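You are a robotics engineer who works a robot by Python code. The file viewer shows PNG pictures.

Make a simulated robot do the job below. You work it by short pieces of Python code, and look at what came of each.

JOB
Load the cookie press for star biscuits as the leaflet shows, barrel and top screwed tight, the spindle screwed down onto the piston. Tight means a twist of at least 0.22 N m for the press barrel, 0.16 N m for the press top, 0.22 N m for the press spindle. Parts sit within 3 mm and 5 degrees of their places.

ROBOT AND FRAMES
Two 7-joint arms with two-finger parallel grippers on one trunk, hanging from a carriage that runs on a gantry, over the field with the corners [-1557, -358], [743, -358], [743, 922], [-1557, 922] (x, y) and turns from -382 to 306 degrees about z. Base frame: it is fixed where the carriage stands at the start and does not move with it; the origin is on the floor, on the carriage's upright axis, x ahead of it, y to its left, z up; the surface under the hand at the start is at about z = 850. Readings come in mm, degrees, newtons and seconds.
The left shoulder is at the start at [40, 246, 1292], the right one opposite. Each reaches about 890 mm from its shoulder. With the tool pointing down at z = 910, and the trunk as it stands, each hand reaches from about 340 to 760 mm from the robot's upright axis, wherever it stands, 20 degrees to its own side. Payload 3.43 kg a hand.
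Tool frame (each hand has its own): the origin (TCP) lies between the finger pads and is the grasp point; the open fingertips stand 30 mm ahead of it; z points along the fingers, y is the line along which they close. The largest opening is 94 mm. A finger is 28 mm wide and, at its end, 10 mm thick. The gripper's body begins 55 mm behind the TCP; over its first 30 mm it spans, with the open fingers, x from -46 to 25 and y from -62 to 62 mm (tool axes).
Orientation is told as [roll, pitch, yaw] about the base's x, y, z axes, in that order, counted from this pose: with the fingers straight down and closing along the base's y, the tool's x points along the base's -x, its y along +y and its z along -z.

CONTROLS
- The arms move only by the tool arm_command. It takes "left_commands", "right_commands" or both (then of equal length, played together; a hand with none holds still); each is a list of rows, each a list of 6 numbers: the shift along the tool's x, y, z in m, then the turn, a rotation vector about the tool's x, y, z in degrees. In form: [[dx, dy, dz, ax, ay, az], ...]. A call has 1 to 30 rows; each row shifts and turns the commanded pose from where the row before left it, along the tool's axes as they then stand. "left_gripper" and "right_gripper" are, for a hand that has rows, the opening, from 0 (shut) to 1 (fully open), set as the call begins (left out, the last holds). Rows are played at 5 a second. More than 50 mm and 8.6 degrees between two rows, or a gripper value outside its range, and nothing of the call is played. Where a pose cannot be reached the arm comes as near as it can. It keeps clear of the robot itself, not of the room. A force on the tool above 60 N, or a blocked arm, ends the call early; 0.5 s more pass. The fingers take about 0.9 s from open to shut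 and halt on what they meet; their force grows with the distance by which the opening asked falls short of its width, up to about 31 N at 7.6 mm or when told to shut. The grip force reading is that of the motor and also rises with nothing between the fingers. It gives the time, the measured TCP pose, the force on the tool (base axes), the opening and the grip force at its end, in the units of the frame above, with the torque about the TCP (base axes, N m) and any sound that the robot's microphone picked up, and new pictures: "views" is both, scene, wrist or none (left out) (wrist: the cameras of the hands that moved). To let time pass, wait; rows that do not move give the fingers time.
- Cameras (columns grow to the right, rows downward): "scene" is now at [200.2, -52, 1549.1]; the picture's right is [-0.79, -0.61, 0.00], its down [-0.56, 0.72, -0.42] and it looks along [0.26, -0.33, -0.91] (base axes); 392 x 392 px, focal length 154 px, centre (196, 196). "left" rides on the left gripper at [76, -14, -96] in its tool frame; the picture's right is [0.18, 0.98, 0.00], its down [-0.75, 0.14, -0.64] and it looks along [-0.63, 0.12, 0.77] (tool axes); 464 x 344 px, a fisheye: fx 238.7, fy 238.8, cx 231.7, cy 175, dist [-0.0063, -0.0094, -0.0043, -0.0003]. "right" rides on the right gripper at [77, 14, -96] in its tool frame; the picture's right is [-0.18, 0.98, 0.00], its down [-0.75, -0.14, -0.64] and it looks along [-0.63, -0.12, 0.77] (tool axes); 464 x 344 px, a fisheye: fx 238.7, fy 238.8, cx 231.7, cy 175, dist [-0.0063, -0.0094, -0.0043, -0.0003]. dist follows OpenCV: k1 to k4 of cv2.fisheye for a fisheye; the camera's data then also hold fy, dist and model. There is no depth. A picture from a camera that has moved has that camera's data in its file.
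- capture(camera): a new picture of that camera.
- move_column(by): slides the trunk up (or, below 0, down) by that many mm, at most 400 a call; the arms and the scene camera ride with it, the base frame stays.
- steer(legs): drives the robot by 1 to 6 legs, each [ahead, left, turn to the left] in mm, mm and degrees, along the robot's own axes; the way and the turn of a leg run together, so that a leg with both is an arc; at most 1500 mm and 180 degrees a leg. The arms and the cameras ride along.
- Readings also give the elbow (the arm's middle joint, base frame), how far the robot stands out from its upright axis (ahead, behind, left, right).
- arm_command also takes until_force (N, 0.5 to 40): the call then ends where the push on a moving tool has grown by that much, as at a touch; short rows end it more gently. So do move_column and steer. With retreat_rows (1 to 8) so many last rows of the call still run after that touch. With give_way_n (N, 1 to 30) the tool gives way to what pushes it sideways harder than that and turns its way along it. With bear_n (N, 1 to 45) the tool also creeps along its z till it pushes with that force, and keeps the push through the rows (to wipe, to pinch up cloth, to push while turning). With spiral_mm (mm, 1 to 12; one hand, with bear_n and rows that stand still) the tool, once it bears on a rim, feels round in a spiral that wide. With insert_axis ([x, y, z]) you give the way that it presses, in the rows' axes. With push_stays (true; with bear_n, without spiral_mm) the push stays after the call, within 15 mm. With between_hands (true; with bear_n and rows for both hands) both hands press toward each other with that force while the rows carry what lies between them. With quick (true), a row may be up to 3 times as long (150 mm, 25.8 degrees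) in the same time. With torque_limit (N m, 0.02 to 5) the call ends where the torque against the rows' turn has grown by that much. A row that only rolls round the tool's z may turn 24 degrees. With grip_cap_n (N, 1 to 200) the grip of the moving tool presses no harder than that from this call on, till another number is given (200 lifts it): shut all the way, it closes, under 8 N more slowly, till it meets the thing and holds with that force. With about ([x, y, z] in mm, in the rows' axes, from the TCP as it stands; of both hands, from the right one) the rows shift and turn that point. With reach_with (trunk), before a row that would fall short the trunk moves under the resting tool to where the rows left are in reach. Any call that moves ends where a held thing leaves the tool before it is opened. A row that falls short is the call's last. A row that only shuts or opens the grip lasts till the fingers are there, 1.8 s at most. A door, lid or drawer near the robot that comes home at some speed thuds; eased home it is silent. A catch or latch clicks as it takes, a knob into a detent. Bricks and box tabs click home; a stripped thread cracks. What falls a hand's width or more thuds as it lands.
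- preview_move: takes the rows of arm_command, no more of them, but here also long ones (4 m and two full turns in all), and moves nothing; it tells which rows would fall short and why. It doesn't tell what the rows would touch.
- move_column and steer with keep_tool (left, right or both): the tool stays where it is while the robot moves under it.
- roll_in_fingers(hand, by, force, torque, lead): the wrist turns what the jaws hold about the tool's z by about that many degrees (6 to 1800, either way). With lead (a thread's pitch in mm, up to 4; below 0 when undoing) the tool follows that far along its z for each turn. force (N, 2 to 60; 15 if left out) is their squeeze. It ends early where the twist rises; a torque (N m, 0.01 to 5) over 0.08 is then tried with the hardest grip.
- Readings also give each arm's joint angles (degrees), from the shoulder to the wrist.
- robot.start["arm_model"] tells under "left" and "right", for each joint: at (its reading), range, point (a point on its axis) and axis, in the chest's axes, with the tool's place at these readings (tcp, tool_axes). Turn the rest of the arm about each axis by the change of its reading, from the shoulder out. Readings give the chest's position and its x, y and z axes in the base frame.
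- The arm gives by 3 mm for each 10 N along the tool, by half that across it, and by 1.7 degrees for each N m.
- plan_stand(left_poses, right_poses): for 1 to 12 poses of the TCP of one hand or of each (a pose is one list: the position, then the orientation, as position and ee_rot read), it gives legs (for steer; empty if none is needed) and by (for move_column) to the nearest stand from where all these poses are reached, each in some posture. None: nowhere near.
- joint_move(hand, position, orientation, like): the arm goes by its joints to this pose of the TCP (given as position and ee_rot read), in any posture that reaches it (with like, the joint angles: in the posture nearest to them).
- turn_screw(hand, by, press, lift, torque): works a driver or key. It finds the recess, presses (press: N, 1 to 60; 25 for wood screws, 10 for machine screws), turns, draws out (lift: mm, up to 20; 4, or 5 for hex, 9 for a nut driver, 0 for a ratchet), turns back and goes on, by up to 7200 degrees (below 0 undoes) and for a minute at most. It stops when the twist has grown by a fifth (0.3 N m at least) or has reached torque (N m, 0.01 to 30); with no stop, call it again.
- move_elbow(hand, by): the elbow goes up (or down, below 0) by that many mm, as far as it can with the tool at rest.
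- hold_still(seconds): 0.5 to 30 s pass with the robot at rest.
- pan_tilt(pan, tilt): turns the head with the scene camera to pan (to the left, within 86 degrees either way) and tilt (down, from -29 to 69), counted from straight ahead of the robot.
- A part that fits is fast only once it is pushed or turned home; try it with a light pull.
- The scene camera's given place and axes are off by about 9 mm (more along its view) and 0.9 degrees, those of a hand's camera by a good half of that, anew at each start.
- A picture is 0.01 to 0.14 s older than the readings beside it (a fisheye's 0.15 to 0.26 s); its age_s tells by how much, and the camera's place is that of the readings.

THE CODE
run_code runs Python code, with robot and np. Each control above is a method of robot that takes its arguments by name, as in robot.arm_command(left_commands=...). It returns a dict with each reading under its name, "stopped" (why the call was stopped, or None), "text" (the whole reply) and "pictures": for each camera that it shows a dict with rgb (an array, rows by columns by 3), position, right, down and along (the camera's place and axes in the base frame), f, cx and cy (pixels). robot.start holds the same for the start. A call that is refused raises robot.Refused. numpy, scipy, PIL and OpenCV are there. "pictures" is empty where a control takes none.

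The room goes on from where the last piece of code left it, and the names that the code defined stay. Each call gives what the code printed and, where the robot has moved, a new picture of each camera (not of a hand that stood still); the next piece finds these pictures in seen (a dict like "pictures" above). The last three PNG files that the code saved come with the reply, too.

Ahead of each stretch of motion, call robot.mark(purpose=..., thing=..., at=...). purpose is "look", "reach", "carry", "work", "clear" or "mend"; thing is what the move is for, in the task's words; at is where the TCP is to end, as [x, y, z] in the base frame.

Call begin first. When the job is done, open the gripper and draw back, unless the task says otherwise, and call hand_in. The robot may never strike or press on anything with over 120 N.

Request:
begin()

```text
The code runs in /workdir/runs/start0.
time_s: 0.0
left_position: [320.5, -10.8, 1159.5]
left_ee_rot: [0.0, 0.0, -0.1]
left_ft_force: [0.3, -0.3, 0.3]
left_wrist_torque: [0.0, -0.01, 0.0]
left_width: 94.3
left_gripper_force: 0.0
left_joint angles: [133.6, 9.5, -105.5, 121.4, -59.7, 32.5, -155.2]
left_elbow: [291.1, 270.0, 1520.1]
right_position: [367.6, -546.0, 1160.6]
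right_ee_rot: [-0.1, 0.0, 0.1]
right_ft_force: [0.1, -0.3, -1.1]
right_wrist_torque: [-0.03, 0.02, -0.02]
right_width: 94.2
right_gripper_force: 0.0
right_joint angles: [-1.9, 121.6, -4.0, 104.9, -75.2, 28.9, 108.1]
right_elbow: [75.7, -536.8, 1467.1]
trunk travel left (down, up): [-525.0, 256.0]
robot x, y, heading: [2.1, 2.7, 0.1]
stands out: [417.0, 94.0, 347.0, 611.0]
chest position: [-0.3, 0.6, 1292.3]
chest axes: [[1.0, 0.0, 0.0], [0.0, 1.0, 0.0], [0.0, 0.0, 1.0]]
head pan, tilt: [-52.2, 65.3]
at 0 s; pictures: scene, right, left
```

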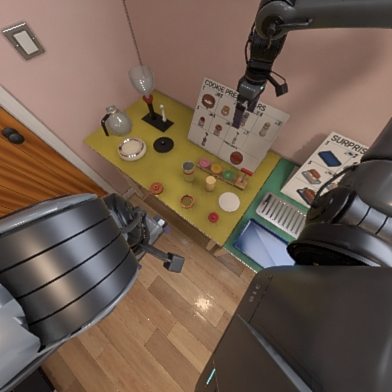

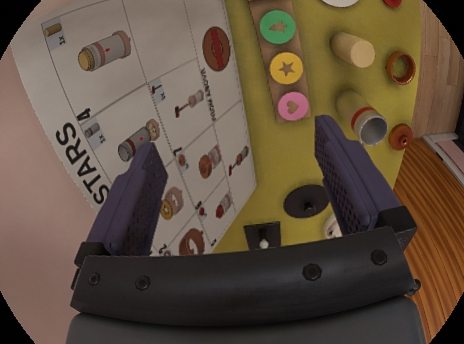

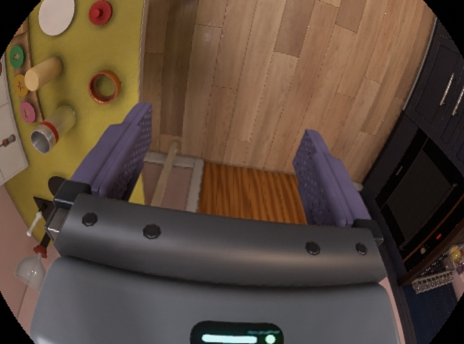

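```python
from PIL import Image
import cv2, json
def show(p, name, box=None, s=3):
    im = Image.fromarray(p['rgb'] if isinstance(p,dict) else p)
    if box: im = im.crop(box)
    im = im.resize((int(im.width*s), int(im.height*s)), Image.LANCZOS)
    im.save(name)
st=robot.start
print(st.keys())
for k,p in st['pictures'].items():
    print(k, {a:b for a,b in p.items() if a!='rgb'})
print(st['arm_model'])
show(st['pictures']['scene'],'a.png',(70,50,310,270),5)
show(st['pictures']['right'],'b.png',None,3)
show(st['pictures']['left'],'c.png',(0,0,232,344),4)
```

```text
dict_keys(['stopped', 'text', 'time_s', 'left_position', 'left_ee_rot', 'left_ft_force', 'left_wrist_torque', 'left_width', 'left_gripper_force', 'left_joint angles', 'left_elbow', 'right_position', 'right_ee_rot', 'right_ft_force', 'right_wrist_torque', 'right_width', 'right_gripper_force', 'right_joint angles', 'right_elbow', 'trunk travel left (down, up)', 'robot x, y, heading', 'stands out', 'chest position', 'chest axes', 'head pan, tilt', 'pictures', 'arm_model'])
scene {'position': array([ 200.2,  -52. , 1549.1]), 'right': array([-0.7906, -0.6123,  0.    ]), 'down': array([-0.5562,  0.7182, -0.4182]), 'along': array([ 0.2561, -0.3307, -0.9083]), 'f': 154.0, 'cx': 196.0, 'cy': 196.0, 'age_s': 0.025}
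right {'position': array([ 291.1, -531.3, 1256.4]), 'right': array([0.1835, 0.983 , 0.0024]), 'down': array([ 0.7543, -0.1423,  0.6408]), 'along': array([ 0.6304, -0.1158, -0.7676]), 'f': 238.7, 'cx': 231.7, 'cy': 175.0, 'fy': 238.8, 'dist': array([-0.0063, -0.0094, -0.0043, -0.0003]), 'model': 'fisheye', 'age_s': 0.251}
left {'position': array([ 244.1,  -26.3, 1256.4]), 'right': array([-1.831e-01,  9.830e-01,  6.000e-04]), 'down': array([0.7543, 0.1401, 0.6414]), 'along': array([ 0.6305,  0.1179, -0.7672]), 'f': 238.7, 'cx': 231.7, 'cy': 175.0, 'fy': 238.8, 'dist': array([-0.0063, -0.0094, -0.0043, -0.0003]), 'model': 'fisheye', 'age_s': 0.199}
{'left': {'at': [133.56, 9.48, -105.53, 121.36, -59.7, 32.46, -155.2], 'range': [[-66.0, 170.0], [-23.0, 147.0], [-147.0, 147.0], [2.0, 144.0], [-84.0, 84.0], [-115.0, 115.0], [-172.0, 172.0]], 'point': [[40.0, 173.2, 0.0], [40.0, 246.2, 0.0], [112.6, 262.9, 69.1], [291.5, 272.3, 227.7], [282.6, 7.2, 123.9], [320.7, -10.3, 57.9], [320.7, -10.3, 2.9]], 'axis': [[0.0, -1.0, 0.0], [-0.6892, 0.0, 0.7246], [-0.7147, -0.1647, -0.6798], [0.6321, 0.2641, -0.7285], [-0.7662, 0.3539, -0.5364], [0.4192, 0.9079, 0.0002], [0.0002, -0.0003, 1.0]], 'slides': [False, False, False, False, False, False, False], 'tcp': [320.6, -10.3, -132.1], 'tool_axes': [[-1.0, -0.0003, 0.0002], [-0.0003, 1.0, 0.0003], [-0.0002, 0.0003, -1.0]]}, 'right': {'at': [-1.87, 121.61, -3.99, 104.9, -75.23, 28.87, 108.13], 'range': [[-66.0, 170.0], [-23.0, 147.0], [-147.0, 147.0], [2.0, 144.0], [-84.0, 84.0], [-115.0, 115.0], [-172.0, 172.0]], 'point': [[40.0, -173.2, 0.0], [40.0, -246.2, 0.0], [41.7, -332.7, 53.3], [76.9, -535.9, 174.6], [356.4, -509.9, 126.5], [368.1, -545.7, 58.1], [368.1, -545.7, 3.1]], 'axis': [[0.0, -1.0, 0.0], [-0.9995, 0.0, 0.0326], [0.0171, -0.8516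, 0.5239], [0.0972, 0.5229, 0.8469], [0.2724, -0.8324, 0.4827], [0.9504, 0.3111, 0.0], [-0.0001, 0.0001, -1.0]], 'slides': [False, False, False, False, False, False, False], 'tcp': [368.1, -545.7, -131.9], 'tool_axes': [[-1.0, 0.0002, 0.0001], [0.0002, 1.0, 0.0001], [-0.0001, 0.0001, -1.0]]}}
at 0 s; pictures: a.png, b.png, c.png
```

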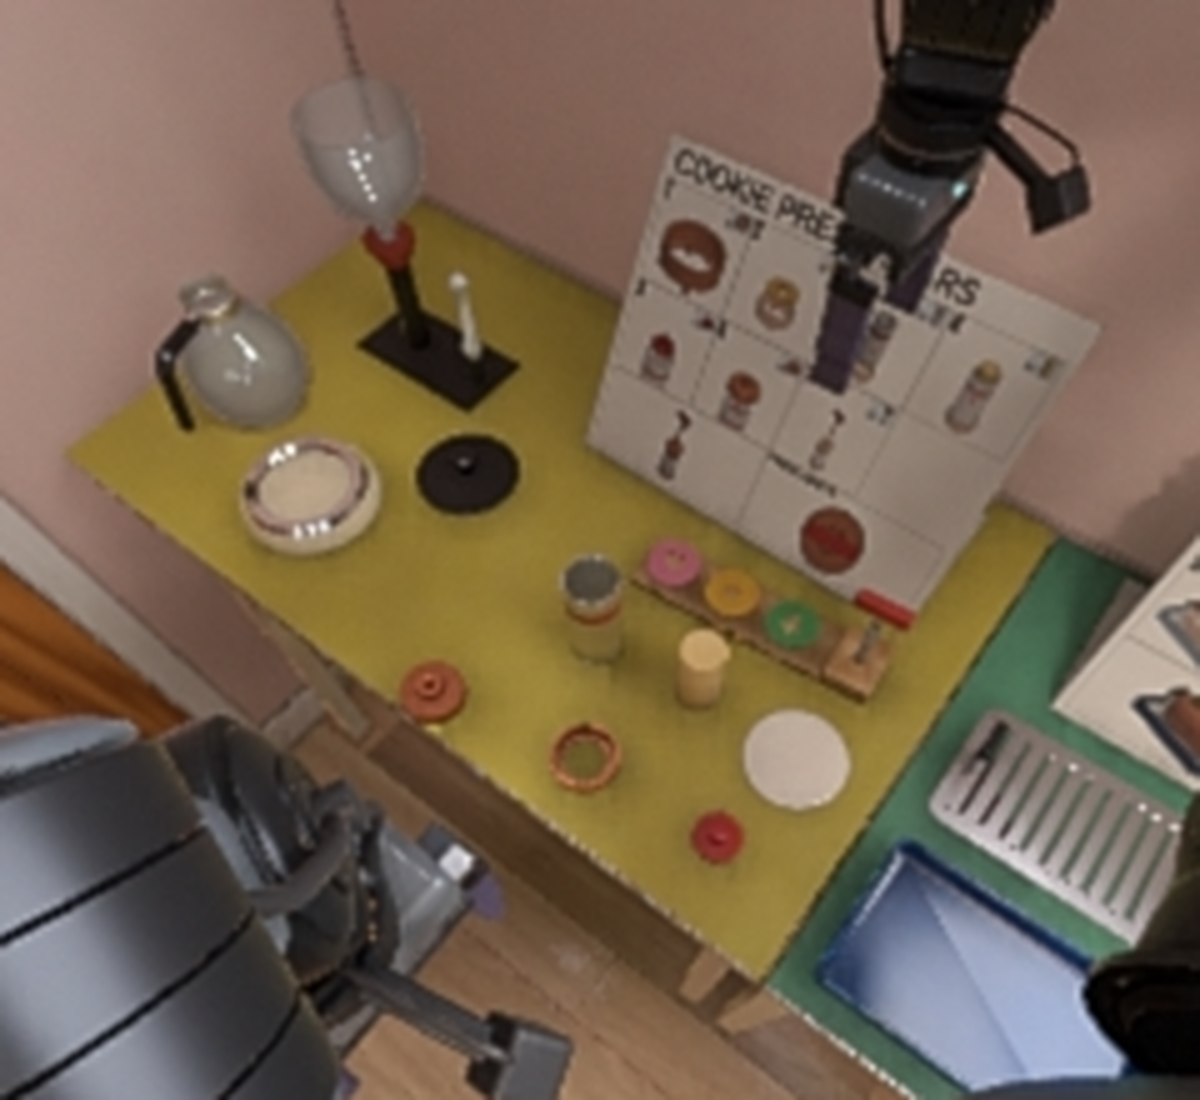

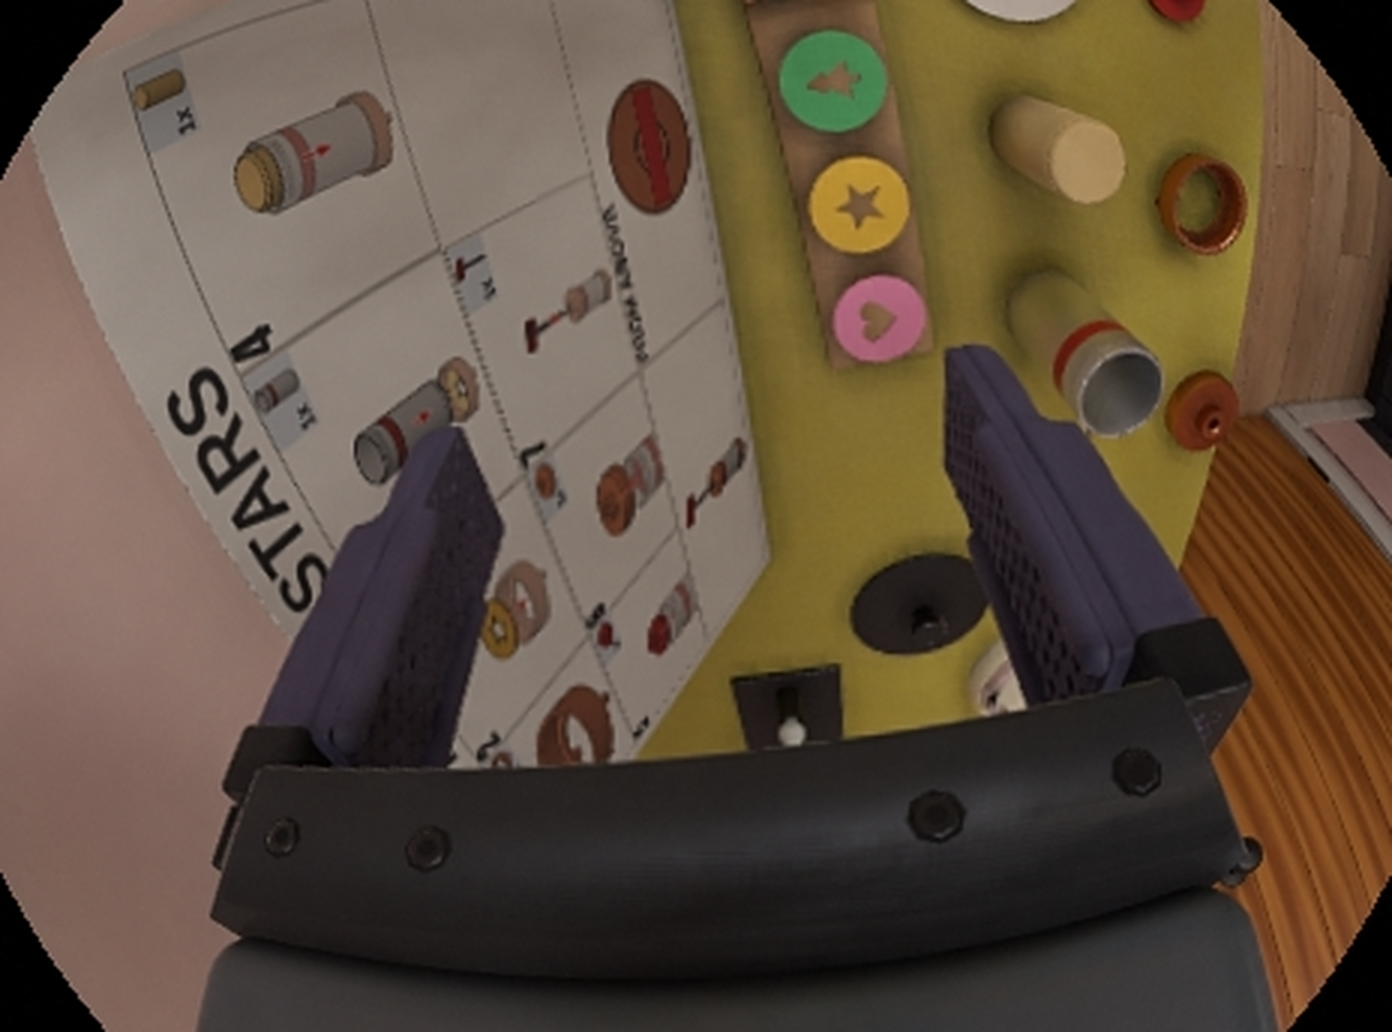

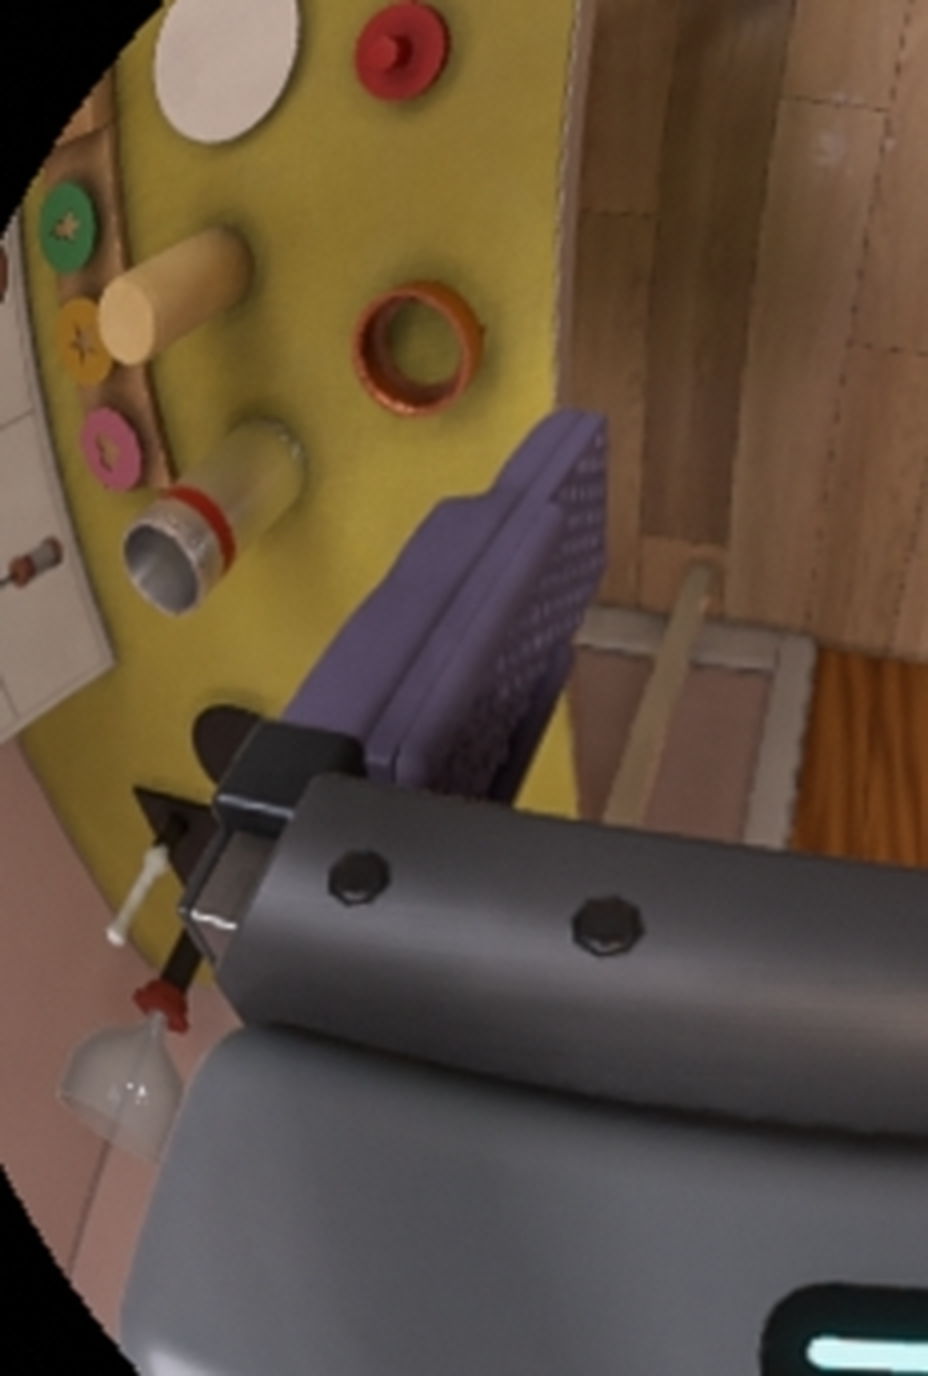

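```python
from scipy.spatial.transform import Rotation as Rot
from scipy.optimize import least_squares
def ray(p,u,v):
    if p.get('model')=='fisheye':
        x=(u-p['cx'])/p['f']; y=(v-p['cy'])/p['fy']
        td=np.hypot(x,y); th=td; k=p['dist']
        for _ in range(20):
            th = td/(1+k[0]*th**2+k[1]*th**4+k[2]*th**6+k[3]*th**8)
        if td<1e-9: d=np.array([0,0,1.])
        else: d=np.array([np.sin(th)*x/td,np.sin(th)*y/td,np.cos(th)])
    else:
        d=np.array([(u-p['cx'])/p['f'],(v-p['cy'])/p['f'],1.])
    d=d[0]*p['right']+d[1]*p['down']+d[2]*p['along']
    return d/np.linalg.norm(d)
def proj(p,X):
    X=np.asarray(X,float); D=X-p['position']
    x=D@p['right']; y=D@p['down']; z=D@p['along']
    if p.get('model')=='fisheye':
        r=np.hypot(x,y); th=np.arctan2(r,z); k=p['dist']
        td=th*(1+k[0]*th**2+k[1]*th**4+k[2]*th**6+k[3]*th**8)
        s=td/np.maximum(r,1e-9)
        return np.stack([p['cx']+p['f']*x*s,p['cy']+p['fy']*y*s],-1)
    return np.stack([p['cx']+p['f']*x/z,p['cy']+p['f']*y/z],-1)
def onz(p,u,v,z):
    d=ray(p,u,v); t=(z-p['position'][2])/d[2]; return p['position']+t*d
def tri(obs):
    A=np.zeros((3,3)); b=np.zeros(3)
    for p,u,v in obs:
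        d=ray(p,u,v); M=np.eye(3)-np.outer(d,d); A+=M; b+=M@p['position']
    X=np.linalg.solve(A,b)
    return X.round(1),[ (proj(p,X)-[u,v]).round(1).tolist() for p,u,v in obs]
S,Rr,L=[st['pictures'][k] for k in('scene','right','left')]
s=lambda u,v:(S,70+u/5-.5,50+v/5-.5)
r=lambda u,v:(Rr,u/3-.5,v/3-.5)
l=lambda u,v:(L,u/4-.5,v/4-.5)
for n,o in dict(ring=[s(585,756),r(1207,208),l(413,350)],barreltop=[s(592,579),r(1122,390),l(162,568)],dough=[s(704,650),r(1089,162),l(127,320)],
 star=[s(731,591),r(859,204),l(84,341)],heart=[s(674,561),r(879,318),l(111,450)],tree=[s(792,624),r(834,80),l(68,227)],
 piston=[s(718,836),l(388,53)],top=[s(431,685),r(1214,426)],plate=[s(797,759),l(228,42)], leafBL=[s(588,440),r(770,560),l(116,663)]).items():
    print(n,tri(o))
for n,o in dict(tFL=s(68,455),tFR=s(762,980),tBR=s(1055,535),tBL=s(425,198),leafBR=s(912,618),sp=s(860,665)).items(): print(n,onz(*o,850).round())
```

```text
ring (array([ 402.3, -238.3,  884.4]), [[-0.3, 2.1], [-1.4, -1.5], [-4.2, 4.5]])
barreltop (array([ 477.2, -349. ,  970.3]), [[-0.1, 2.9], [-2.5, 0.3], [-3.8, 4.7]])
dough (array([ 362.9, -363.6,  946. ]), [[-0.5, 2.7], [-2.5, -0.6], [-4.5, 4.6]])
star (array([ 395.6, -467.5,  886.5]), [[-0.2, 2.9], [-2.5, 0.8], [-3.6, 4.2]])
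heart (array([ 464.4, -462. ,  885.6]), [[-0.2, 3.0], [-2.5, 0.8], [-3.5, 4.1]])
tree (array([ 326.7, -472.3,  885.8]), [[-0.6, 2.8], [-2.7, 0.5], [-4.1, 3.7]])
piston (array([ 265.1, -276.2,  829. ]), [[0.7, 0.8], [-0.8, 2.5]])
top (array([ 563.1, -209.2,  900.6]), [[0.3, 0.4], [-0.0, 1.1]])
plate (array([ 248. , -403. ,  802.8]), [[0.9, 1.1], [-1.0, 3.2]])
leafBL (array([ 651.8, -548.7,  867.4]), [[-0.2, 3.2], [-2.8, 0.2], [-2.5, 4.4]])
tFL [1156. -182.  850.]
tFR [ 163. -188.  850.]
tBR [ 170. -795.  850.]
tBL [1168. -803.  850.]
leafBR [ 243. -597.  850.]
sp [ 257. -513.  850.]
at 0 s; pictures: none, as the robot has not moved
```

```python
def planeview(p,O,U,V,W,H,res=1.0):
    uu,vv=np.meshgrid(np.arange(0,W,res),np.arange(0,H,res))
    X=np.asarray(O)+uu[...,None]*np.asarray(U)+vv[...,None]*np.asarray(V)
    q=proj(p,X).astype(np.float32)
    return cv2.remap(p['rgb'],q[...,0],q[...,1],cv2.INTER_LANCZOS4)
print(tri([s(1100,325),r(30,140)]), tri([s(832,541),r(650,146)]),tri([s(693,254),r(576,730)]),tri([s(988,372),r(256,182)]), tri([s(682,418),r(691,512)]))
```

```text
(array([ 246.2, -687.4, 1135.9]), [[-2.6, 1.8], [-10.2, 1.3]]) (array([ 341.6, -559.6,  937.9]), [[0.5, 0.3], [0.6, 1.9]]) (array([ 591.6, -654.6, 1060.2]), [[0.2, 3.3], [-2.6, 8.3]]) (array([ 292.7, -628.3, 1116.5]), [[-0.2, -0.0], [-0.6, -0.6]]) (array([ 539.4, -580.6,  954.2]), [[0.8, 1.6], [-0.3, 5.2]])
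at 0 s; pictures: none, as the robot has not moved
```

```python
U=np.array([-1,-0.04,0]);U/=np.linalg.norm(U)
V=np.array([0,0.33,-0.94]);V-=U*(V@U);V/=np.linalg.norm(V)
O=np.array([680,-545,860])-V*370
Image.fromarray(planeview(Rr,O,U,V,480,400,0.33)).save('a.png')
Image.fromarray(planeview(S,O,U,V,480,400,0.4)).save('b.png')
```

```text
at 0 s; pictures: a.png, b.png
```

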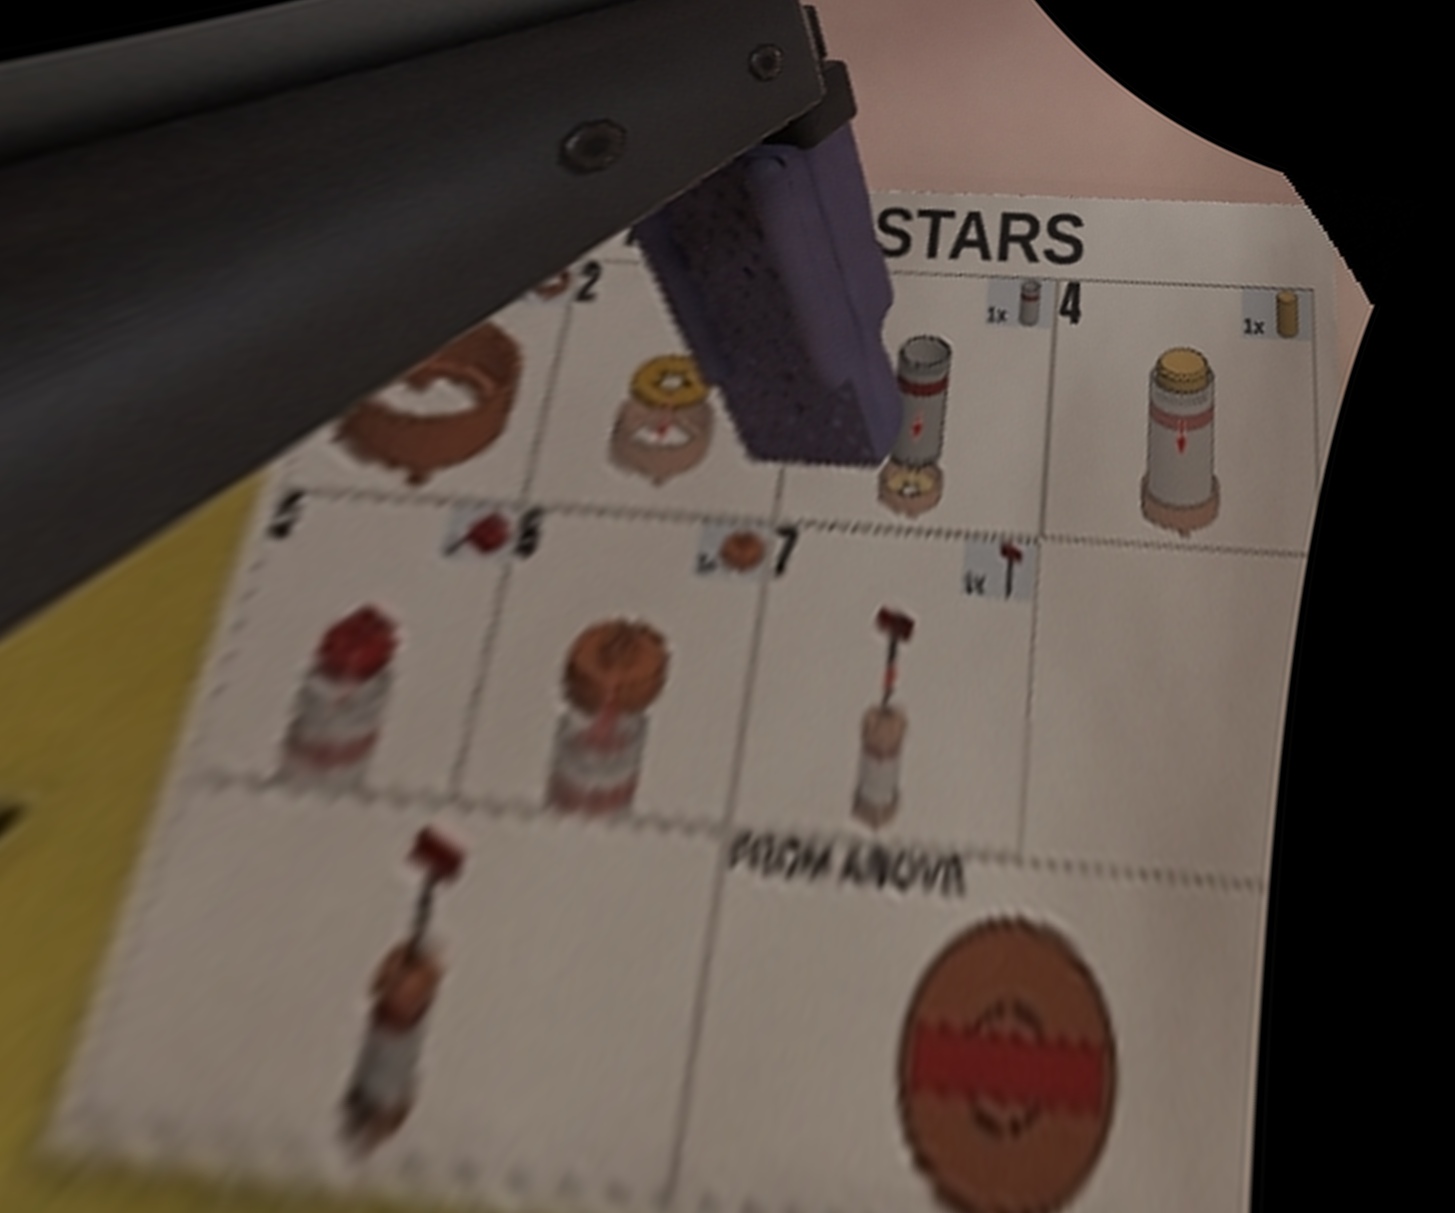

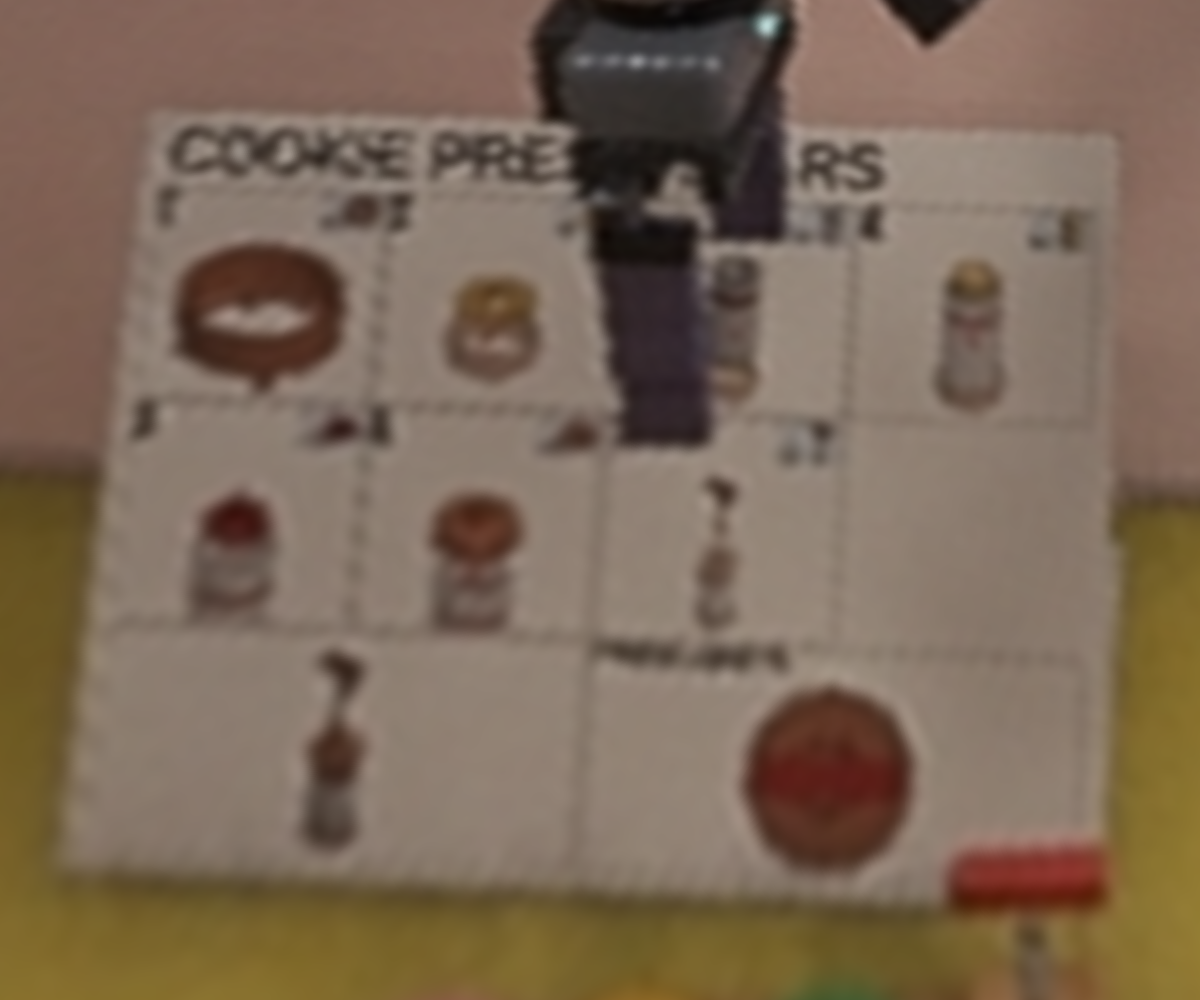

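```python
R0=np.diag([-1.,1,-1])
def Rof(e): return Rot.from_euler('xyz',e,degrees=True).as_matrix()@R0
def eof(R): return Rot.from_matrix(R@R0.T).as_euler('xyz',degrees=True)
AM=st['arm_model']
def fk(h,q,full=False):
    m=AM[h]; R=np.eye(3); t=np.zeros(3); pts=[]
    for i in range(7):
        a=np.array(m['axis'][i]); a/=np.linalg.norm(a); p=np.array(m['point'][i])
        pts.append(R@p+t)
        Ri=Rot.from_rotvec(a*np.radians(q[i]-m['at'][i])).as_matrix()
        t=t+R@(p-Ri@p); R=R@Ri
    P=R@np.array(m['tcp'])+t; T=R@np.array(m['tool_axes']).T
    return (P,T,pts) if full else (P,T)
def chest(x,y,hd,z): return np.array([x,y,z],float),Rot.from_euler('z',hd,degrees=True).as_matrix()
def ik(h,P,R,ch,q0,w=0.02):
    c,C=ch; Pl=C.T@(np.asarray(P)-c); Rl=C.T@R
    rg=np.array(AM[h]['range']); q0=np.clip(np.array(q0,float),rg[:,0]+1,rg[:,1]-1)
    def f(q):
        p,T=fk(h,q)
        return np.r_[p-Pl,np.degrees(Rot.from_matrix(T@Rl.T).as_rotvec())*3,(q-q0)*w]
    o=least_squares(f,q0,bounds=(rg[:,0],rg[:,1]),max_nfev=60)
    return o.x,np.linalg.norm(o.fun[:6])
def Rhold(tilt,yaw=0,up=True):
    t=np.radians(tilt); z=np.array([0,-np.cos(t),-np.sin(t)]); x=np.array([0,-np.sin(t),np.cos(t)])*(1 if up else -1)
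    return Rot.from_euler('z',yaw,degrees=True).as_matrix()@np.c_[x,np.cross(z,x),z]
np.set_printoptions(suppress=True,precision=1,linewidth=160)
rng=np.random.default_rng(0)
def sols(h,P,R,ch,n=14):
    rg=np.array(AM[h]['range']); out=[]
    for i in range(n):
        q0=rng.uniform(rg[:,0],rg[:,1]) if i else AM[h]['at']
        q,e=ik(h,P,R,ch,q0)
        if e<1:
            mg=np.min(np.minimum(q-rg[:,0],rg[:,1]-q)); el=ch[0]+ch[1]@fk(h,q,True)[2][3]
            out.append((round(mg),q.round(),el.round()))
    return out
for h,ch in (('left',chest(380,150,-90,1292)),('right',chest(420,150,-90,1292))):
    print(h)
    for s_ in sols(h,[402,-225,870],Rhold(10),ch): print(s_)
print(eof(Rhold(10)))
```

```text
left
(0, array([  73.,   -4., -147.,  106.,   -3., -114.,  -31.]), array([ 588., -204., 1166.]))
(0, array([   7.,   15.,  -86.,   97.,   83.,  -17., -172.]), array([681.,  69., 959.]))
(3, array([-39., -20., -24., 106.,  12.,  12., 154.]), array([ 501.,  286., 1029.]))
(0, array([   7.,   15.,  -86.,   97.,   83.,  -17., -172.]), array([681.,  69., 959.]))
(0, array([   7.,   15.,  -86.,   97.,   83.,  -17., -172.]), array([681.,  69., 959.]))
(0, array([   7.,   15.,  -86.,   97.,   84.,  -17., -172.]), array([681.,  68., 959.]))
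(0, array([  67.,    2., -137.,  105.,  -26., -115.,  -19.]), array([ 619., -194., 1139.]))
(0, array([   7.,   15.,  -86.,   97.,   84.,  -17., -172.]), array([681.,  68., 959.]))
(0, array([   7.,   15.,  -86.,   97.,   84.,  -17., -172.]), array([681.,  68., 959.]))
right
(0, array([-40., -23., -21., 105.,   8.,  13., 152.]), array([ 317.,  287., 1039.]))
(0, array([   7.,   14.,  -86.,   96.,   84.,  -17., -172.]), array([123.,  66., 958.]))
(0, array([   7.,   14.,  -86.,   96.,   84.,  -17., -172.]), array([123.,  66., 958.]))
(0, array([   7.,   14.,  -86.,   96.,   84.,  -17., -172.]), array([123.,  66., 958.]))
(0, array([   7.,   14.,  -86.,   96.,   84.,  -17., -172.]), array([123.,  66., 958.]))
(0, array([-23.,   1., -48., 103.,  47.,   4., 172.]), array([189., 222., 971.]))
[ 0. 80. 90.]
at 0 s; pictures: none, as the robot has not moved
```

```python
import time
def rod(a,t):
    K=np.array([[0,-a[2],a[1]],[a[2],0,-a[0]],[-a[1],a[0],0]]); return np.eye(3)+np.sin(t)*K+(1-np.cos(t))*K@K
MM={h:dict(ax=np.array(AM[h]['axis'])/np.linalg.norm(AM[h]['axis'],axis=1)[:,None],pt=np.array(AM[h]['point']),at=np.array(AM[h]['at']),rg=np.array(AM[h]['range']),tcp=np.array(AM[h]['tcp']),T=np.array(AM[h]['tool_axes']).T) for h in AM}
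def fkj(h,q):
    m=MM[h]; R=np.eye(3); t=np.zeros(3); ps=np.zeros((7,3)); ax=np.zeros((7,3))
    for i in range(7):
        p=m['pt'][i]; ps[i]=R@p+t; ax[i]=R@m['ax'][i]
        Ri=rod(m['ax'][i],np.radians(q[i]-m['at'][i])); t=t+R@(p-Ri@p); R=R@Ri
    P=R@m['tcp']+t
    J=np.r_[np.cross(ax,P-ps).T/200,ax.T]
    return P,R@m['T'],J,ps
def ik2(h,P,R,ch,q0,it=60,cen=0.3):
    c,C=ch; Pl=C.T@(np.asarray(P)-c); Rl=C.T@R; rg=MM[h]['rg']; q=np.array(q0,float); mid=rg.mean(1); hw=(rg[:,1]-rg[:,0])/2
    for k in range(it):
        p,T,J,ps=fkj(h,q)
        e=np.r_[(Pl-p)/200,Rot.from_matrix(Rl@T.T).as_rotvec()]
        Ji=J.T@np.linalg.inv(J@J.T+1e-3*np.eye(6))
        g=-((q-mid)/hw)**5*cen*(k<it-6)
        d=Ji@e+(np.eye(7)-Ji@J)@g
        d*=min(1,0.4/(np.abs(d).max()+1e-9))
        q=np.clip(q+np.degrees(d),rg[:,0],rg[:,1])
    return q,np.linalg.norm(e)*200,np.min(np.minimum(q-rg[:,0],rg[:,1]-q)),c+ps@C.T
def best(h,P,R,ch,n=4):
    rg=MM[h]['rg']; b=(-1,None,None)
    for i in range(n):
        q,e,mg,ps=ik2(h,P,R,ch,rng.uniform(rg[:,0],rg[:,1]) if i else MM[h]['at'],40)
        if e<2 and mg>b[0]: b=(round(mg),q.round(),ps[3].round())
    return b
t0=time.time()
for hd,x,y in [(-90,400,150),(-90,300,150),(-90,250,220),(-90,400,250),(-60,150,130),(-45,100,100),(-30,0,50),(0,0,0),(-120,620,130)]:
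  for z in (1292,1150):
    ch=chest(x,y,hd,z)
    print(hd,x,y,z,'up',best('left',[402,-225,870],Rhold(10),ch),'| down',best('left',[402,-225,870],Rhold(10,up=False),ch)[:2])
print(time.time()-t0)
```

```text
-90 400 150 1292 up (-1, None, None) | down (26, array([-17.,   3., -55., 100.,  55.,   2.,  -5.]))
-90 400 150 1150 up (19, array([-23.,  -4., -56., 123.,  53.,  -7., 149.]), array([598., 228., 834.])) | down (-1, None)
-90 300 150 1292 up (1, array([  -7.,   25.,  -69.,  108.,   69.,  -10., -171.]), array([663., 135., 973.])) | down (30, array([-19.,  19., -52., 110.,  54.,  -3.,   3.]))
-90 300 150 1150 up (-1, None, None) | down (10, array([-12.,  21., -61., 134.,  68., -17., -19.]))
-90 250 220 1292 up (13, array([   7.,   33.,  -73.,  104.,   67.,  -20., -159.]), array([658., 135., 996.])) | down (-1, None)
-90 250 220 1150 up (7, array([-25.,   3., -25., 132.,  27., -23., 165.]), array([502., 296., 830.])) | down (13, array([-18.,  15., -35., 131.,  41., -25., -11.]))
-90 400 250 1292 up (8, array([  16.,   10.,  -80.,   85.,   73.,  -24., -164.]), array([673., 111., 967.])) | down (8, array([  64.,   -0., -122.,   85.,  -74., -104., -164.]))
-90 400 250 1150 up (13, array([-11., -10., -45., 113.,  47., -16., 153.]), array([568., 251., 821.])) | down (21, array([ -2.,  -2., -54., 112.,  59., -20., -21.]))
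-60 150 130 1292 up (27, array([  28.,   38.,  -97.,  104.,   51.,  -17., -145.]), array([ 608.,  195., 1038.])) | down (38, array([  2.,  33., -60., 106.,  29.,  -8.,  21.]))
-60 150 130 1150 up (16, array([  37.,   45.,  -94.,  128.,   50.,  -34., -152.]), array([649., 193., 939.])) | down (15, array([ -1.,  34., -49., 129.,  21., -29.,  15.]))
-45 100 100 1292 up (35, array([  37.,   35.,  -99.,  100.,   37.,  -11., -137.]), array([ 544.,  245., 1053.])) | down (44, array([ 27.,  36., -86., 100.,  29.,  -8.,  37.]))
-45 100 100 1150 up (22, array([  46.,   43.,  -95.,  122.,   29.,  -27., -136.]), array([586., 259., 963.])) | down (21, array([ -2.,  22., -34., 123., -12., -25.,  20.]))
-30 0 50 1292 up (44, array([  45.,   33.,  -97.,   90.,   21.,    5., -128.]), array([ 418.,  277., 1075.])) | down (54, array([ 39.,  33., -89.,  90.,  15.,   6.,  47.]))
-30 0 50 1150 up (33, array([  53.,   42.,  -90.,  111.,    9.,   -9., -123.]), array([449., 311., 988.])) | down (-1, None)
0 0 0 1292 up (31, array([  51.,    8., -104.,   72.,    6.,   20., -128.]), array([ 301.,  265., 1074.])) | down (-1, None)
0 0 0 1150 up (39, array([  61.,   16.,  -95.,   94.,   -4.,    6., -121.]), array([331., 308., 984.])) | down (35, array([ 40.,  12., -66.,  93., -30.,   2.,  40.]))
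-120 620 130 1292 up (-1, None, None) | down (-1, None)
-120 620 130 1150 up (-1, None, None) | down (-1, None)
6.8804614543914795
at 0 s; pictures: none, as the robot has not moved
```

```python
W=dict(star=(396,-467,895),ring=(402,-238,900),barrel=(477,-349,960),dough=(363,-364,950),piston=(265,-276,885),top=(563,-209,885),sp=(257,-513,1000),press=(402,-238,990),hi=(402,-238,1130))
for hd,x,y in [(0,0,0),(-30,0,50),(-30,40,30),(-40,80,70),(-45,100,60)]:
    ch=chest(x,y,hd,1292); print(hd,x,y,'L',best('left',[402,-225,870],Rhold(10),ch))
    for n,P in W.items():
        q,e,mg,ps=ik2('right',P,Rof([0,0,0]),ch,MM['right']['at']); print('   ',n,round(e),round(mg),q.round(),ps[3].round())
hp=[402,-225,870,*eof(Rhold(10))]
print(robot.plan_stand(left_poses=[hp]*9,right_poses=[[*P,0,0,0] for P in W.values()]))
```

```text
0 0 0 L (32, array([  49.,    9., -100.,   72.,    2.,   20., -131.]), array([ 294.,  267., 1067.]))
    star 0 10 [-56. 122.  13. 105. -41.   6. 128.] [ 211. -529. 1372.]
    ring 25 0 [-66. 147.  33. 116. -43.  -1. 164.] [ 319. -417. 1388.]
    barrel 0 6 [-60. 137.  31. 103. -50.  13. 143.] [ 276. -468. 1398.]
    dough 0 17 [-49. 124.  19. 124. -49.   1. 145.] [ 210. -520. 1402.]
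    piston 11 0 [-66. 137.  22. 137. -39. -21. 163.] [ 284. -470. 1369.]
    top 163 0 [-66. 147.  40.  84. -44.  16. 154.] [ 319. -414. 1390.]
    sp 0 17 [ 17. 117. -44. 127. -55.   6. 115.] [  23. -558. 1427.]
    press 0 7 [-58. 140.  41. 123. -55.   6. 165.] [ 286. -446. 1416.]
    hi 0 7 [-39. 138.  46. 126. -64.  26. 165.] [ 225. -455. 1486.]
-30 0 50 L (44, array([  45.,   33.,  -98.,   89.,   21.,    4., -128.]), array([ 419.,  276., 1076.]))
    star 165 0 [-66. 147.  36.  75. -42.  23. 119.] [  69. -469. 1389.]
    ring 225 0 [-66. 147.  52.  98. -51.   7. 144.] [  72. -465. 1396.]
    barrel 222 0 [-66. 147.  50.  76. -55.  22. 127.] [  72. -465. 1395.]
    dough 92 0 [-66. 147.  47.  95. -53.  14. 129.] [  71. -466. 1393.]
    piston 112 0 [-66. 147.  43. 116. -46.  -4. 145.] [  70. -467. 1391.]
    top 404 0 [-66. 147.  53.  77. -49.  15. 142.] [  72. -465. 1396.]
    sp 0 8 [-56. 139.  30.  99. -51.  20. 111.] [   9. -483. 1419.]
    press 166 0 [-66. 147.  61.  99. -62.  13. 143.] [  73. -463. 1399.]
    hi 127 0 [-62. 147.  70.  97. -74.  25. 141.] [  64. -456. 1427.]
-30 40 30 L (41, array([  44.,   35., -102.,   96.,   25.,    1., -131.]), array([ 455.,  270., 1074.]))
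    star 119 0 [-66. 147.  36.  85. -43.  18. 121.] [ 109. -489. 1389.]
    ring 204 0 [-66. 147.  53. 105. -52.   3. 149.] [ 112. -485. 1396.]
    barrel 180 0 [-66. 147.  52.  85. -56.  18. 130.] [ 112. -485. 1395.]
    dough 59 0 [-66. 147.  47. 104. -53.  10. 134.] [ 111. -486. 1393.]
    piston 103 0 [-66. 147.  42. 124. -46.  -9. 150.] [ 110. -488. 1391.]
    top 372 0 [-66. 147.  55.  84. -50.  12. 146.] [ 112. -484. 1397.]
    sp 0 13 [-51. 134.  27. 108. -51.  15. 113.] [  15. -509. 1427.]
    press 142 0 [-66. 147.  62. 107. -62.  10. 149.] [ 113. -483. 1400.]
    hi 100 0 [-60. 147.  71. 107. -72.  25. 148.] [  99. -473. 1437.]
-40 80 70 L (37, array([  39.,   36., -101.,  100.,   34.,   -7., -135.]), array([ 520.,  253., 1063.]))
    star 173 0 [-66. 147.  39.  79. -44.  20. 113.] [  58. -452. 1390.]
    ring 223 0 [-66. 147.  54. 105. -52.   2. 142.] [  62. -449. 1396.]
    barrel 222 0 [-66. 147.  54.  84. -56.  18. 124.] [  62. -449. 1396.]
    dough 97 0 [-66. 147.  50. 100. -54.  11. 124.] [  61. -450. 1394.]
    piston 110 0 [-66. 147.  43. 121. -47.  -7. 139.] [  59. -452. 1391.]
    top 396 0 [-66. 147.  57.  87. -51.   9. 141.] [  62. -449. 1397.]
    sp 0 6 [-57. 141.  33.  98. -52.  20. 104.] [  14. -454. 1418.]
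    press 163 0 [-66. 147.  63. 107. -62.  10. 141.] [  63. -447. 1401.]
    hi 120 0 [-61. 147.  72. 106. -72.  25. 140.] [  52. -437. 1435.]
-45 100 60 L (32, array([  33.,   41.,  -98.,  105.,   38.,   -8., -140.]), array([ 545.,  242., 1056.]))
    star 197 0 [-66. 147.  43.  81. -46.  18. 112.] [  34. -458. 1391.]
    ring 247 0 [-66. 147.  56. 108. -53.   1. 142.] [  37. -455. 1397.]
    barrel 247 0 [-66. 147.  57.  87. -57.  16. 124.] [  37. -455. 1397.]
    dough 124 0 [-66. 147.  52. 101. -55.  10. 124.] [  36. -456. 1395.]
    piston 133 0 [-66. 147.  46. 122. -48.  -8. 138.] [  35. -457. 1392.]
    top 418 0 [-66. 147.  59.  91. -52.   6. 143.] [  37. -455. 1399.]
    sp 0 2 [-60. 145.  37.  98. -53.  19. 103.] [  13. -454. 1416.]
    press 189 0 [-66. 147.  65. 109. -63.   8. 142.] [  38. -453. 1402.]
    hi 143 0 [-61. 147.  75. 108. -72.  24. 141.] [  29. -443. 1434.]
{'stopped': None, 'text': 'legs: [[75.0, 0.0, 0.0], [0.0, 0.0, -15.0]]\nby: 0.0', 'legs': [[75.0, 0.0, 0.0], [0.0, 0.0, -15.0]], 'by': 0.0, 'pictures': {}}
at 0 s; pictures: scene
```

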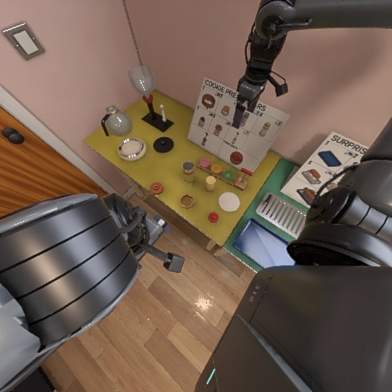

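```python
for hd,x,y in [(0,0,0),(-15,75,0),(-30,40,30)]:
  for yaw in (0,-45):
    ch=chest(x,y,hd,1292); print(hd,x,y,yaw,'L',best('left',[402,-225,870],Rhold(10),ch))
    for n,P in W.items():
        q,e,mg,ps=ik2('right',P,Rof([0,0,yaw]),ch,[100,50,-110,110,-50,20,100]); print('   ',n,round(e),round(mg),q.round(),ps[3].round())
```

```text
0 0 0 0 L (31, array([  51.,    8., -103.,   72.,    6.,   20., -128.]), array([ 300.,  265., 1074.]))
    star 0 12 [ 71.  76. -91. 101. -72.  -8. 114.] [ 147. -567. 1255.]
    ring 0 11 [  83.   49. -105.  113.  -73.  -12.  153.] [ 283. -481. 1253.]
    barrel 0 9 [  95.   56. -109.   99.  -75.    1.  133.] [ 254. -511. 1301.]
    dough 0 6 [  89.   73. -103.  122.  -78.   -8.  138.] [ 169. -561. 1281.]
    piston 0 9 [  70.   66. -102.  135.  -74.  -27.  157.] [ 195. -542. 1229.]
    top 0 11 [  81.   28. -102.   71.  -73.   -2.  133.] [ 350. -377. 1238.]
    sp 0 17 [ 19. 116. -46. 127. -57.   6. 114.] [  18. -561. 1418.]
    press 0 9 [ 102.   49. -112.  121.  -75.    0.  160.] [ 280. -485. 1331.]
    hi 0 6 [ 128.   48. -117.  124.  -78.   22.  163.] [ 243. -479. 1434.]
0 0 0 -45 L (32, array([  47.,    9.,  -95.,   72.,   -3.,   20., -135.]), array([ 285.,  269., 1057.]))
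    star 0 11 [ 66.  76. -84. 100. -73.  -9. 158.] [ 144. -567. 1248.]
    ring 82 0 [ 67.  50. -83. 112. -84. -18. 172.] [ 266. -484. 1202.]
    barrel 15 0 [ 88.  57. -98.  98. -80.  -3. 172.] [ 251. -513. 1280.]
    dough 36 0 [ 82.  73. -95. 121. -80.  -9. 172.] [ 166. -562. 1271.]
    piston 100 0 [ 59.  66. -89. 135. -79. -28. 172.] [ 183. -544. 1209.]
    top 3 0 [ 72.  28. -85.  68. -81. -13. 172.] [ 340. -378. 1200.]
    sp 0 14 [ 28. 113. -50. 127. -62.   4. 158.] [   8. -568. 1397.]
    press 111 0 [ 90.  51. -97. 120. -84.  -3. 172.] [ 276. -491. 1291.]
    hi 123 0 [ 120.   50. -106.  124.  -84.   19.  172.] [ 253. -486. 1406.]
-15 75 0 0 L (37, array([  44.,   26., -103.,   94.,   16.,    4., -135.]), array([ 417.,  287., 1058.]))
    star 0 12 [  80.   63. -101.  103.  -72.   -9.  114.] [ 148. -572. 1255.]
    ring 0 12 [  85.   34. -109.  115.  -72.  -13.  155.] [ 292. -484. 1257.]
    barrel 0 11 [  96.   42. -111.  102.  -73.    1.  135.] [ 261. -515. 1311.]
    dough 0 9 [  94.   58. -110.  124.  -75.   -8.  139.] [ 177. -564. 1295.]
    piston 0 7 [  77.   51. -111.  137.  -74.  -28.  158.] [ 204. -545. 1229.]
    top 0 11 [  82.   14. -104.   74.  -73.   -3.  135.] [ 357. -385. 1239.]
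    sp 5 0 [ 58.  92. -64. 126. -84.  -3. 109.] [ -18. -582. 1295.]
    press 0 10 [ 102.   34. -112.  123.  -72.    1.  162.] [ 289. -485. 1344.]
    hi 0 7 [ 126.   35. -111.  127.  -73.   23.  165.] [ 243. -476. 1454.]
-15 75 0 -45 L (37, array([  44.,   26., -103.,   94.,   16.,    4., -135.]), array([ 418.,  286., 1059.]))
    star 0 10 [ 75.  63. -95. 102. -74. -10. 158.] [ 145. -571. 1244.]
    ring 85 0 [ 70.  36. -89. 114. -84. -20. 172.] [ 271. -488. 1195.]
    barrel 19 0 [ 88.  43. -99. 101. -80.  -3. 172.] [ 255. -519. 1280.]
    dough 40 0 [  87.   59. -101.  123.  -79.   -9.  172.] [ 171. -566. 1275.]
    piston 104 0 [ 67.  53. -99. 136. -80. -29. 172.] [ 187. -546. 1201.]
    top 8 0 [ 73.  15. -87.  70. -83. -15. 172.] [ 345. -386. 1195.]
    sp 5 0 [ 58.  92. -64. 126. -84.  -3. 154.] [ -18. -582. 1295.]
    press 116 0 [ 90.  37. -97. 122. -84.  -4. 172.] [ 284. -495. 1291.]
    hi 128 0 [115.  37. -98. 126. -84.  20. 172.] [ 257. -489. 1414.]
-30 40 30 0 L (39, array([  41.,   35.,  -99.,   96.,   23.,    1., -133.]), array([ 449.,  276., 1069.]))
    star 0 14 [  85.   33. -107.   75.  -70.    1.  103.] [ 128. -492. 1258.]
    ring 0 13 [  87.   16. -108.   94.  -71.   -4.  138.] [ 209. -424. 1262.]
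    barrel 0 12 [  95.   15. -112.   72.  -72.   10.  118.] [ 211. -422. 1308.]
    dough 0 13 [  96.   34. -111.  101.  -71.    1.  126.] [ 127. -494. 1309.]
    piston 0 13 [  83.   36. -110.  119.  -71.  -17.  142.] [ 115. -498. 1246.]
    top 0 3 [  81.  -20. -118.   28.  -70.   18.  113.] [ 285. -234. 1231.]
    sp 0 7 [ 105.   60. -114.  105.  -77.    4.  104.] [ -21. -540. 1329.]
    press 0 13 [ 101.   16. -111.  101.  -71.    7.  144.] [ 204. -425. 1346.]
    hi 0 13 [ 122.   16. -111.  104.  -71.   27.  147.] [ 169. -406. 1458.]
-30 40 30 -45 L (39, array([  41.,   35.,  -99.,   96.,   23.,    1., -133.]), array([ 449.,  276., 1069.]))
    star 0 10 [ 81.  34. -99.  74. -74.  -3. 145.] [ 124. -492. 1241.]
    ring 21 0 [ 76.  18. -93.  91. -82. -14. 172.] [ 195. -427. 1212.]
    barrel 0 6 [  90.   16. -103.   70.  -78.    5.  160.] [ 208. -426. 1286.]
    dough 0 2 [  91.   35. -105.  100.  -76.   -2.  170.] [ 122. -498. 1289.]
    piston 44 0 [ 72.  38. -97. 118. -81. -21. 172.] [  95. -498. 1203.]
    top 0 1 [  79.  -22. -111.   19.  -74.   11.  150.] [ 284. -218. 1221.]
    sp 0 6 [ 103.   60. -112.  105.  -78.    3.  149.] [ -22. -541. 1323.]
    press 46 0 [ 89.  18. -94.  99. -84.  -2. 172.] [ 199. -436. 1285.]
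    hi 59 0 [110.  18. -96. 102. -84.  18. 172.] [ 183. -426. 1404.]
at 0 s; pictures: none, as the robot has not moved
```

```python
for hd,x,y in [(-15,75,0),(-25,100,30),(-35,130,60)]:
  for z in (1292,1380,1440):
    ch=chest(x,y,hd,z); q,e,mg,ps=ik2('left',[402,-225,870],Rhold(10),ch,[44,26,-103,94,16,4,-135])
    o=[]
    for n,P in W.items():
        q2,e2,mg2,ps2=ik2('right',P,Rof([0,0,90]),ch,[100,50,-110,110,-50,20,40]); o.append(f'{n}:{round(e2)}/{round(mg2)}')
        if n=='press': qq=q2,ps2[3]
    print(hd,x,y,z,'L',round(e),round(mg),q.round(),' '.join(o),qq[0].round(),qq[1].round())
```

```text
-15 75 0 1292 L 0 37 [  44.   26. -103.   94.   16.    4. -135.] star:0/13 ring:0/15 barrel:0/13 dough:0/10 piston:0/7 top:0/16 sp:5/0 press:0/15 hi:0/13 [ 105.   33. -115.  124.  -69.    2.   73.] [ 290. -480. 1358.]
-15 75 0 1380 L 0 38 [  39.   18. -106.   75.   22.   15. -134.] star:0/19 ring:0/17 barrel:0/16 dough:0/15 piston:0/17 top:0/16 sp:0/13 press:0/15 hi:0/15 [  89.   33. -113.  116.  -69.  -11.   66.] [ 298. -480. 1364.]
-15 75 0 1440 L 0 34 [  34.   11. -107.   57.   26.   24. -131.] star:0/24 ring:0/19 barrel:0/18 dough:0/18 piston:0/23 top:0/18 sp:0/22 press:0/16 hi:0/15 [  78.   33. -110.  109.  -68.  -18.   59.] [ 291. -477. 1365.]
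-25 100 30 1292 L 0 35 [  40.   29. -102.   98.   24.   -3. -137.] star:0/14 ring:0/16 barrel:0/14 dough:0/12 piston:0/11 top:0/15 sp:1/0 press:0/16 hi:0/15 [ 105.   27. -115.  120.  -68.    3.   65.] [ 254. -458. 1363.]
-25 100 30 1380 L 0 37 [  35.   22. -105.   79.   29.    8. -135.] star:0/19 ring:0/17 barrel:0/16 dough:0/15 piston:0/17 top:0/15 sp:0/10 press:0/16 hi:0/16 [  90.   27. -114.  112.  -68.   -9.   58.] [ 263. -460. 1367.]
-25 100 30 1440 L 0 37 [  30.   14. -105.   62.   33.   17. -131.] star:0/22 ring:0/18 barrel:0/17 dough:0/18 piston:0/22 top:0/18 sp:0/17 press:0/16 hi:0/16 [  79.   27. -110.  105.  -68.  -16.   51.] [ 256. -456. 1368.]
-35 130 60 1292 L 0 31 [  36.   31. -102.  101.   33.   -9. -141.] star:0/15 ring:0/17 barrel:0/15 dough:0/13 piston:0/13 top:0/14 sp:0/5 press:0/17 hi:0/16 [ 105.   23. -115.  117.  -67.    5.   57.] [ 221. -431. 1365.]
-35 130 60 1380 L 0 35 [  31.   24. -104.   82.   37.    2. -137.] star:0/18 ring:0/17 barrel:0/16 dough:0/16 piston:0/17 top:0/14 sp:0/12 press:0/17 hi:0/17 [  90.   22. -114.  109.  -67.   -7.   50.] [ 229. -434. 1369.]
-35 130 60 1440 L 0 39 [  27.   17. -103.   65.   39.   10. -133.] star:0/21 ring:0/18 barrel:0/17 dough:0/18 piston:0/21 top:0/13 sp:0/16 press:0/17 hi:0/17 [  79.   22. -111.  102.  -67.  -15.   43.] [ 223. -429. 1369.]
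at 0 s; pictures: none, as the robot has not moved
```

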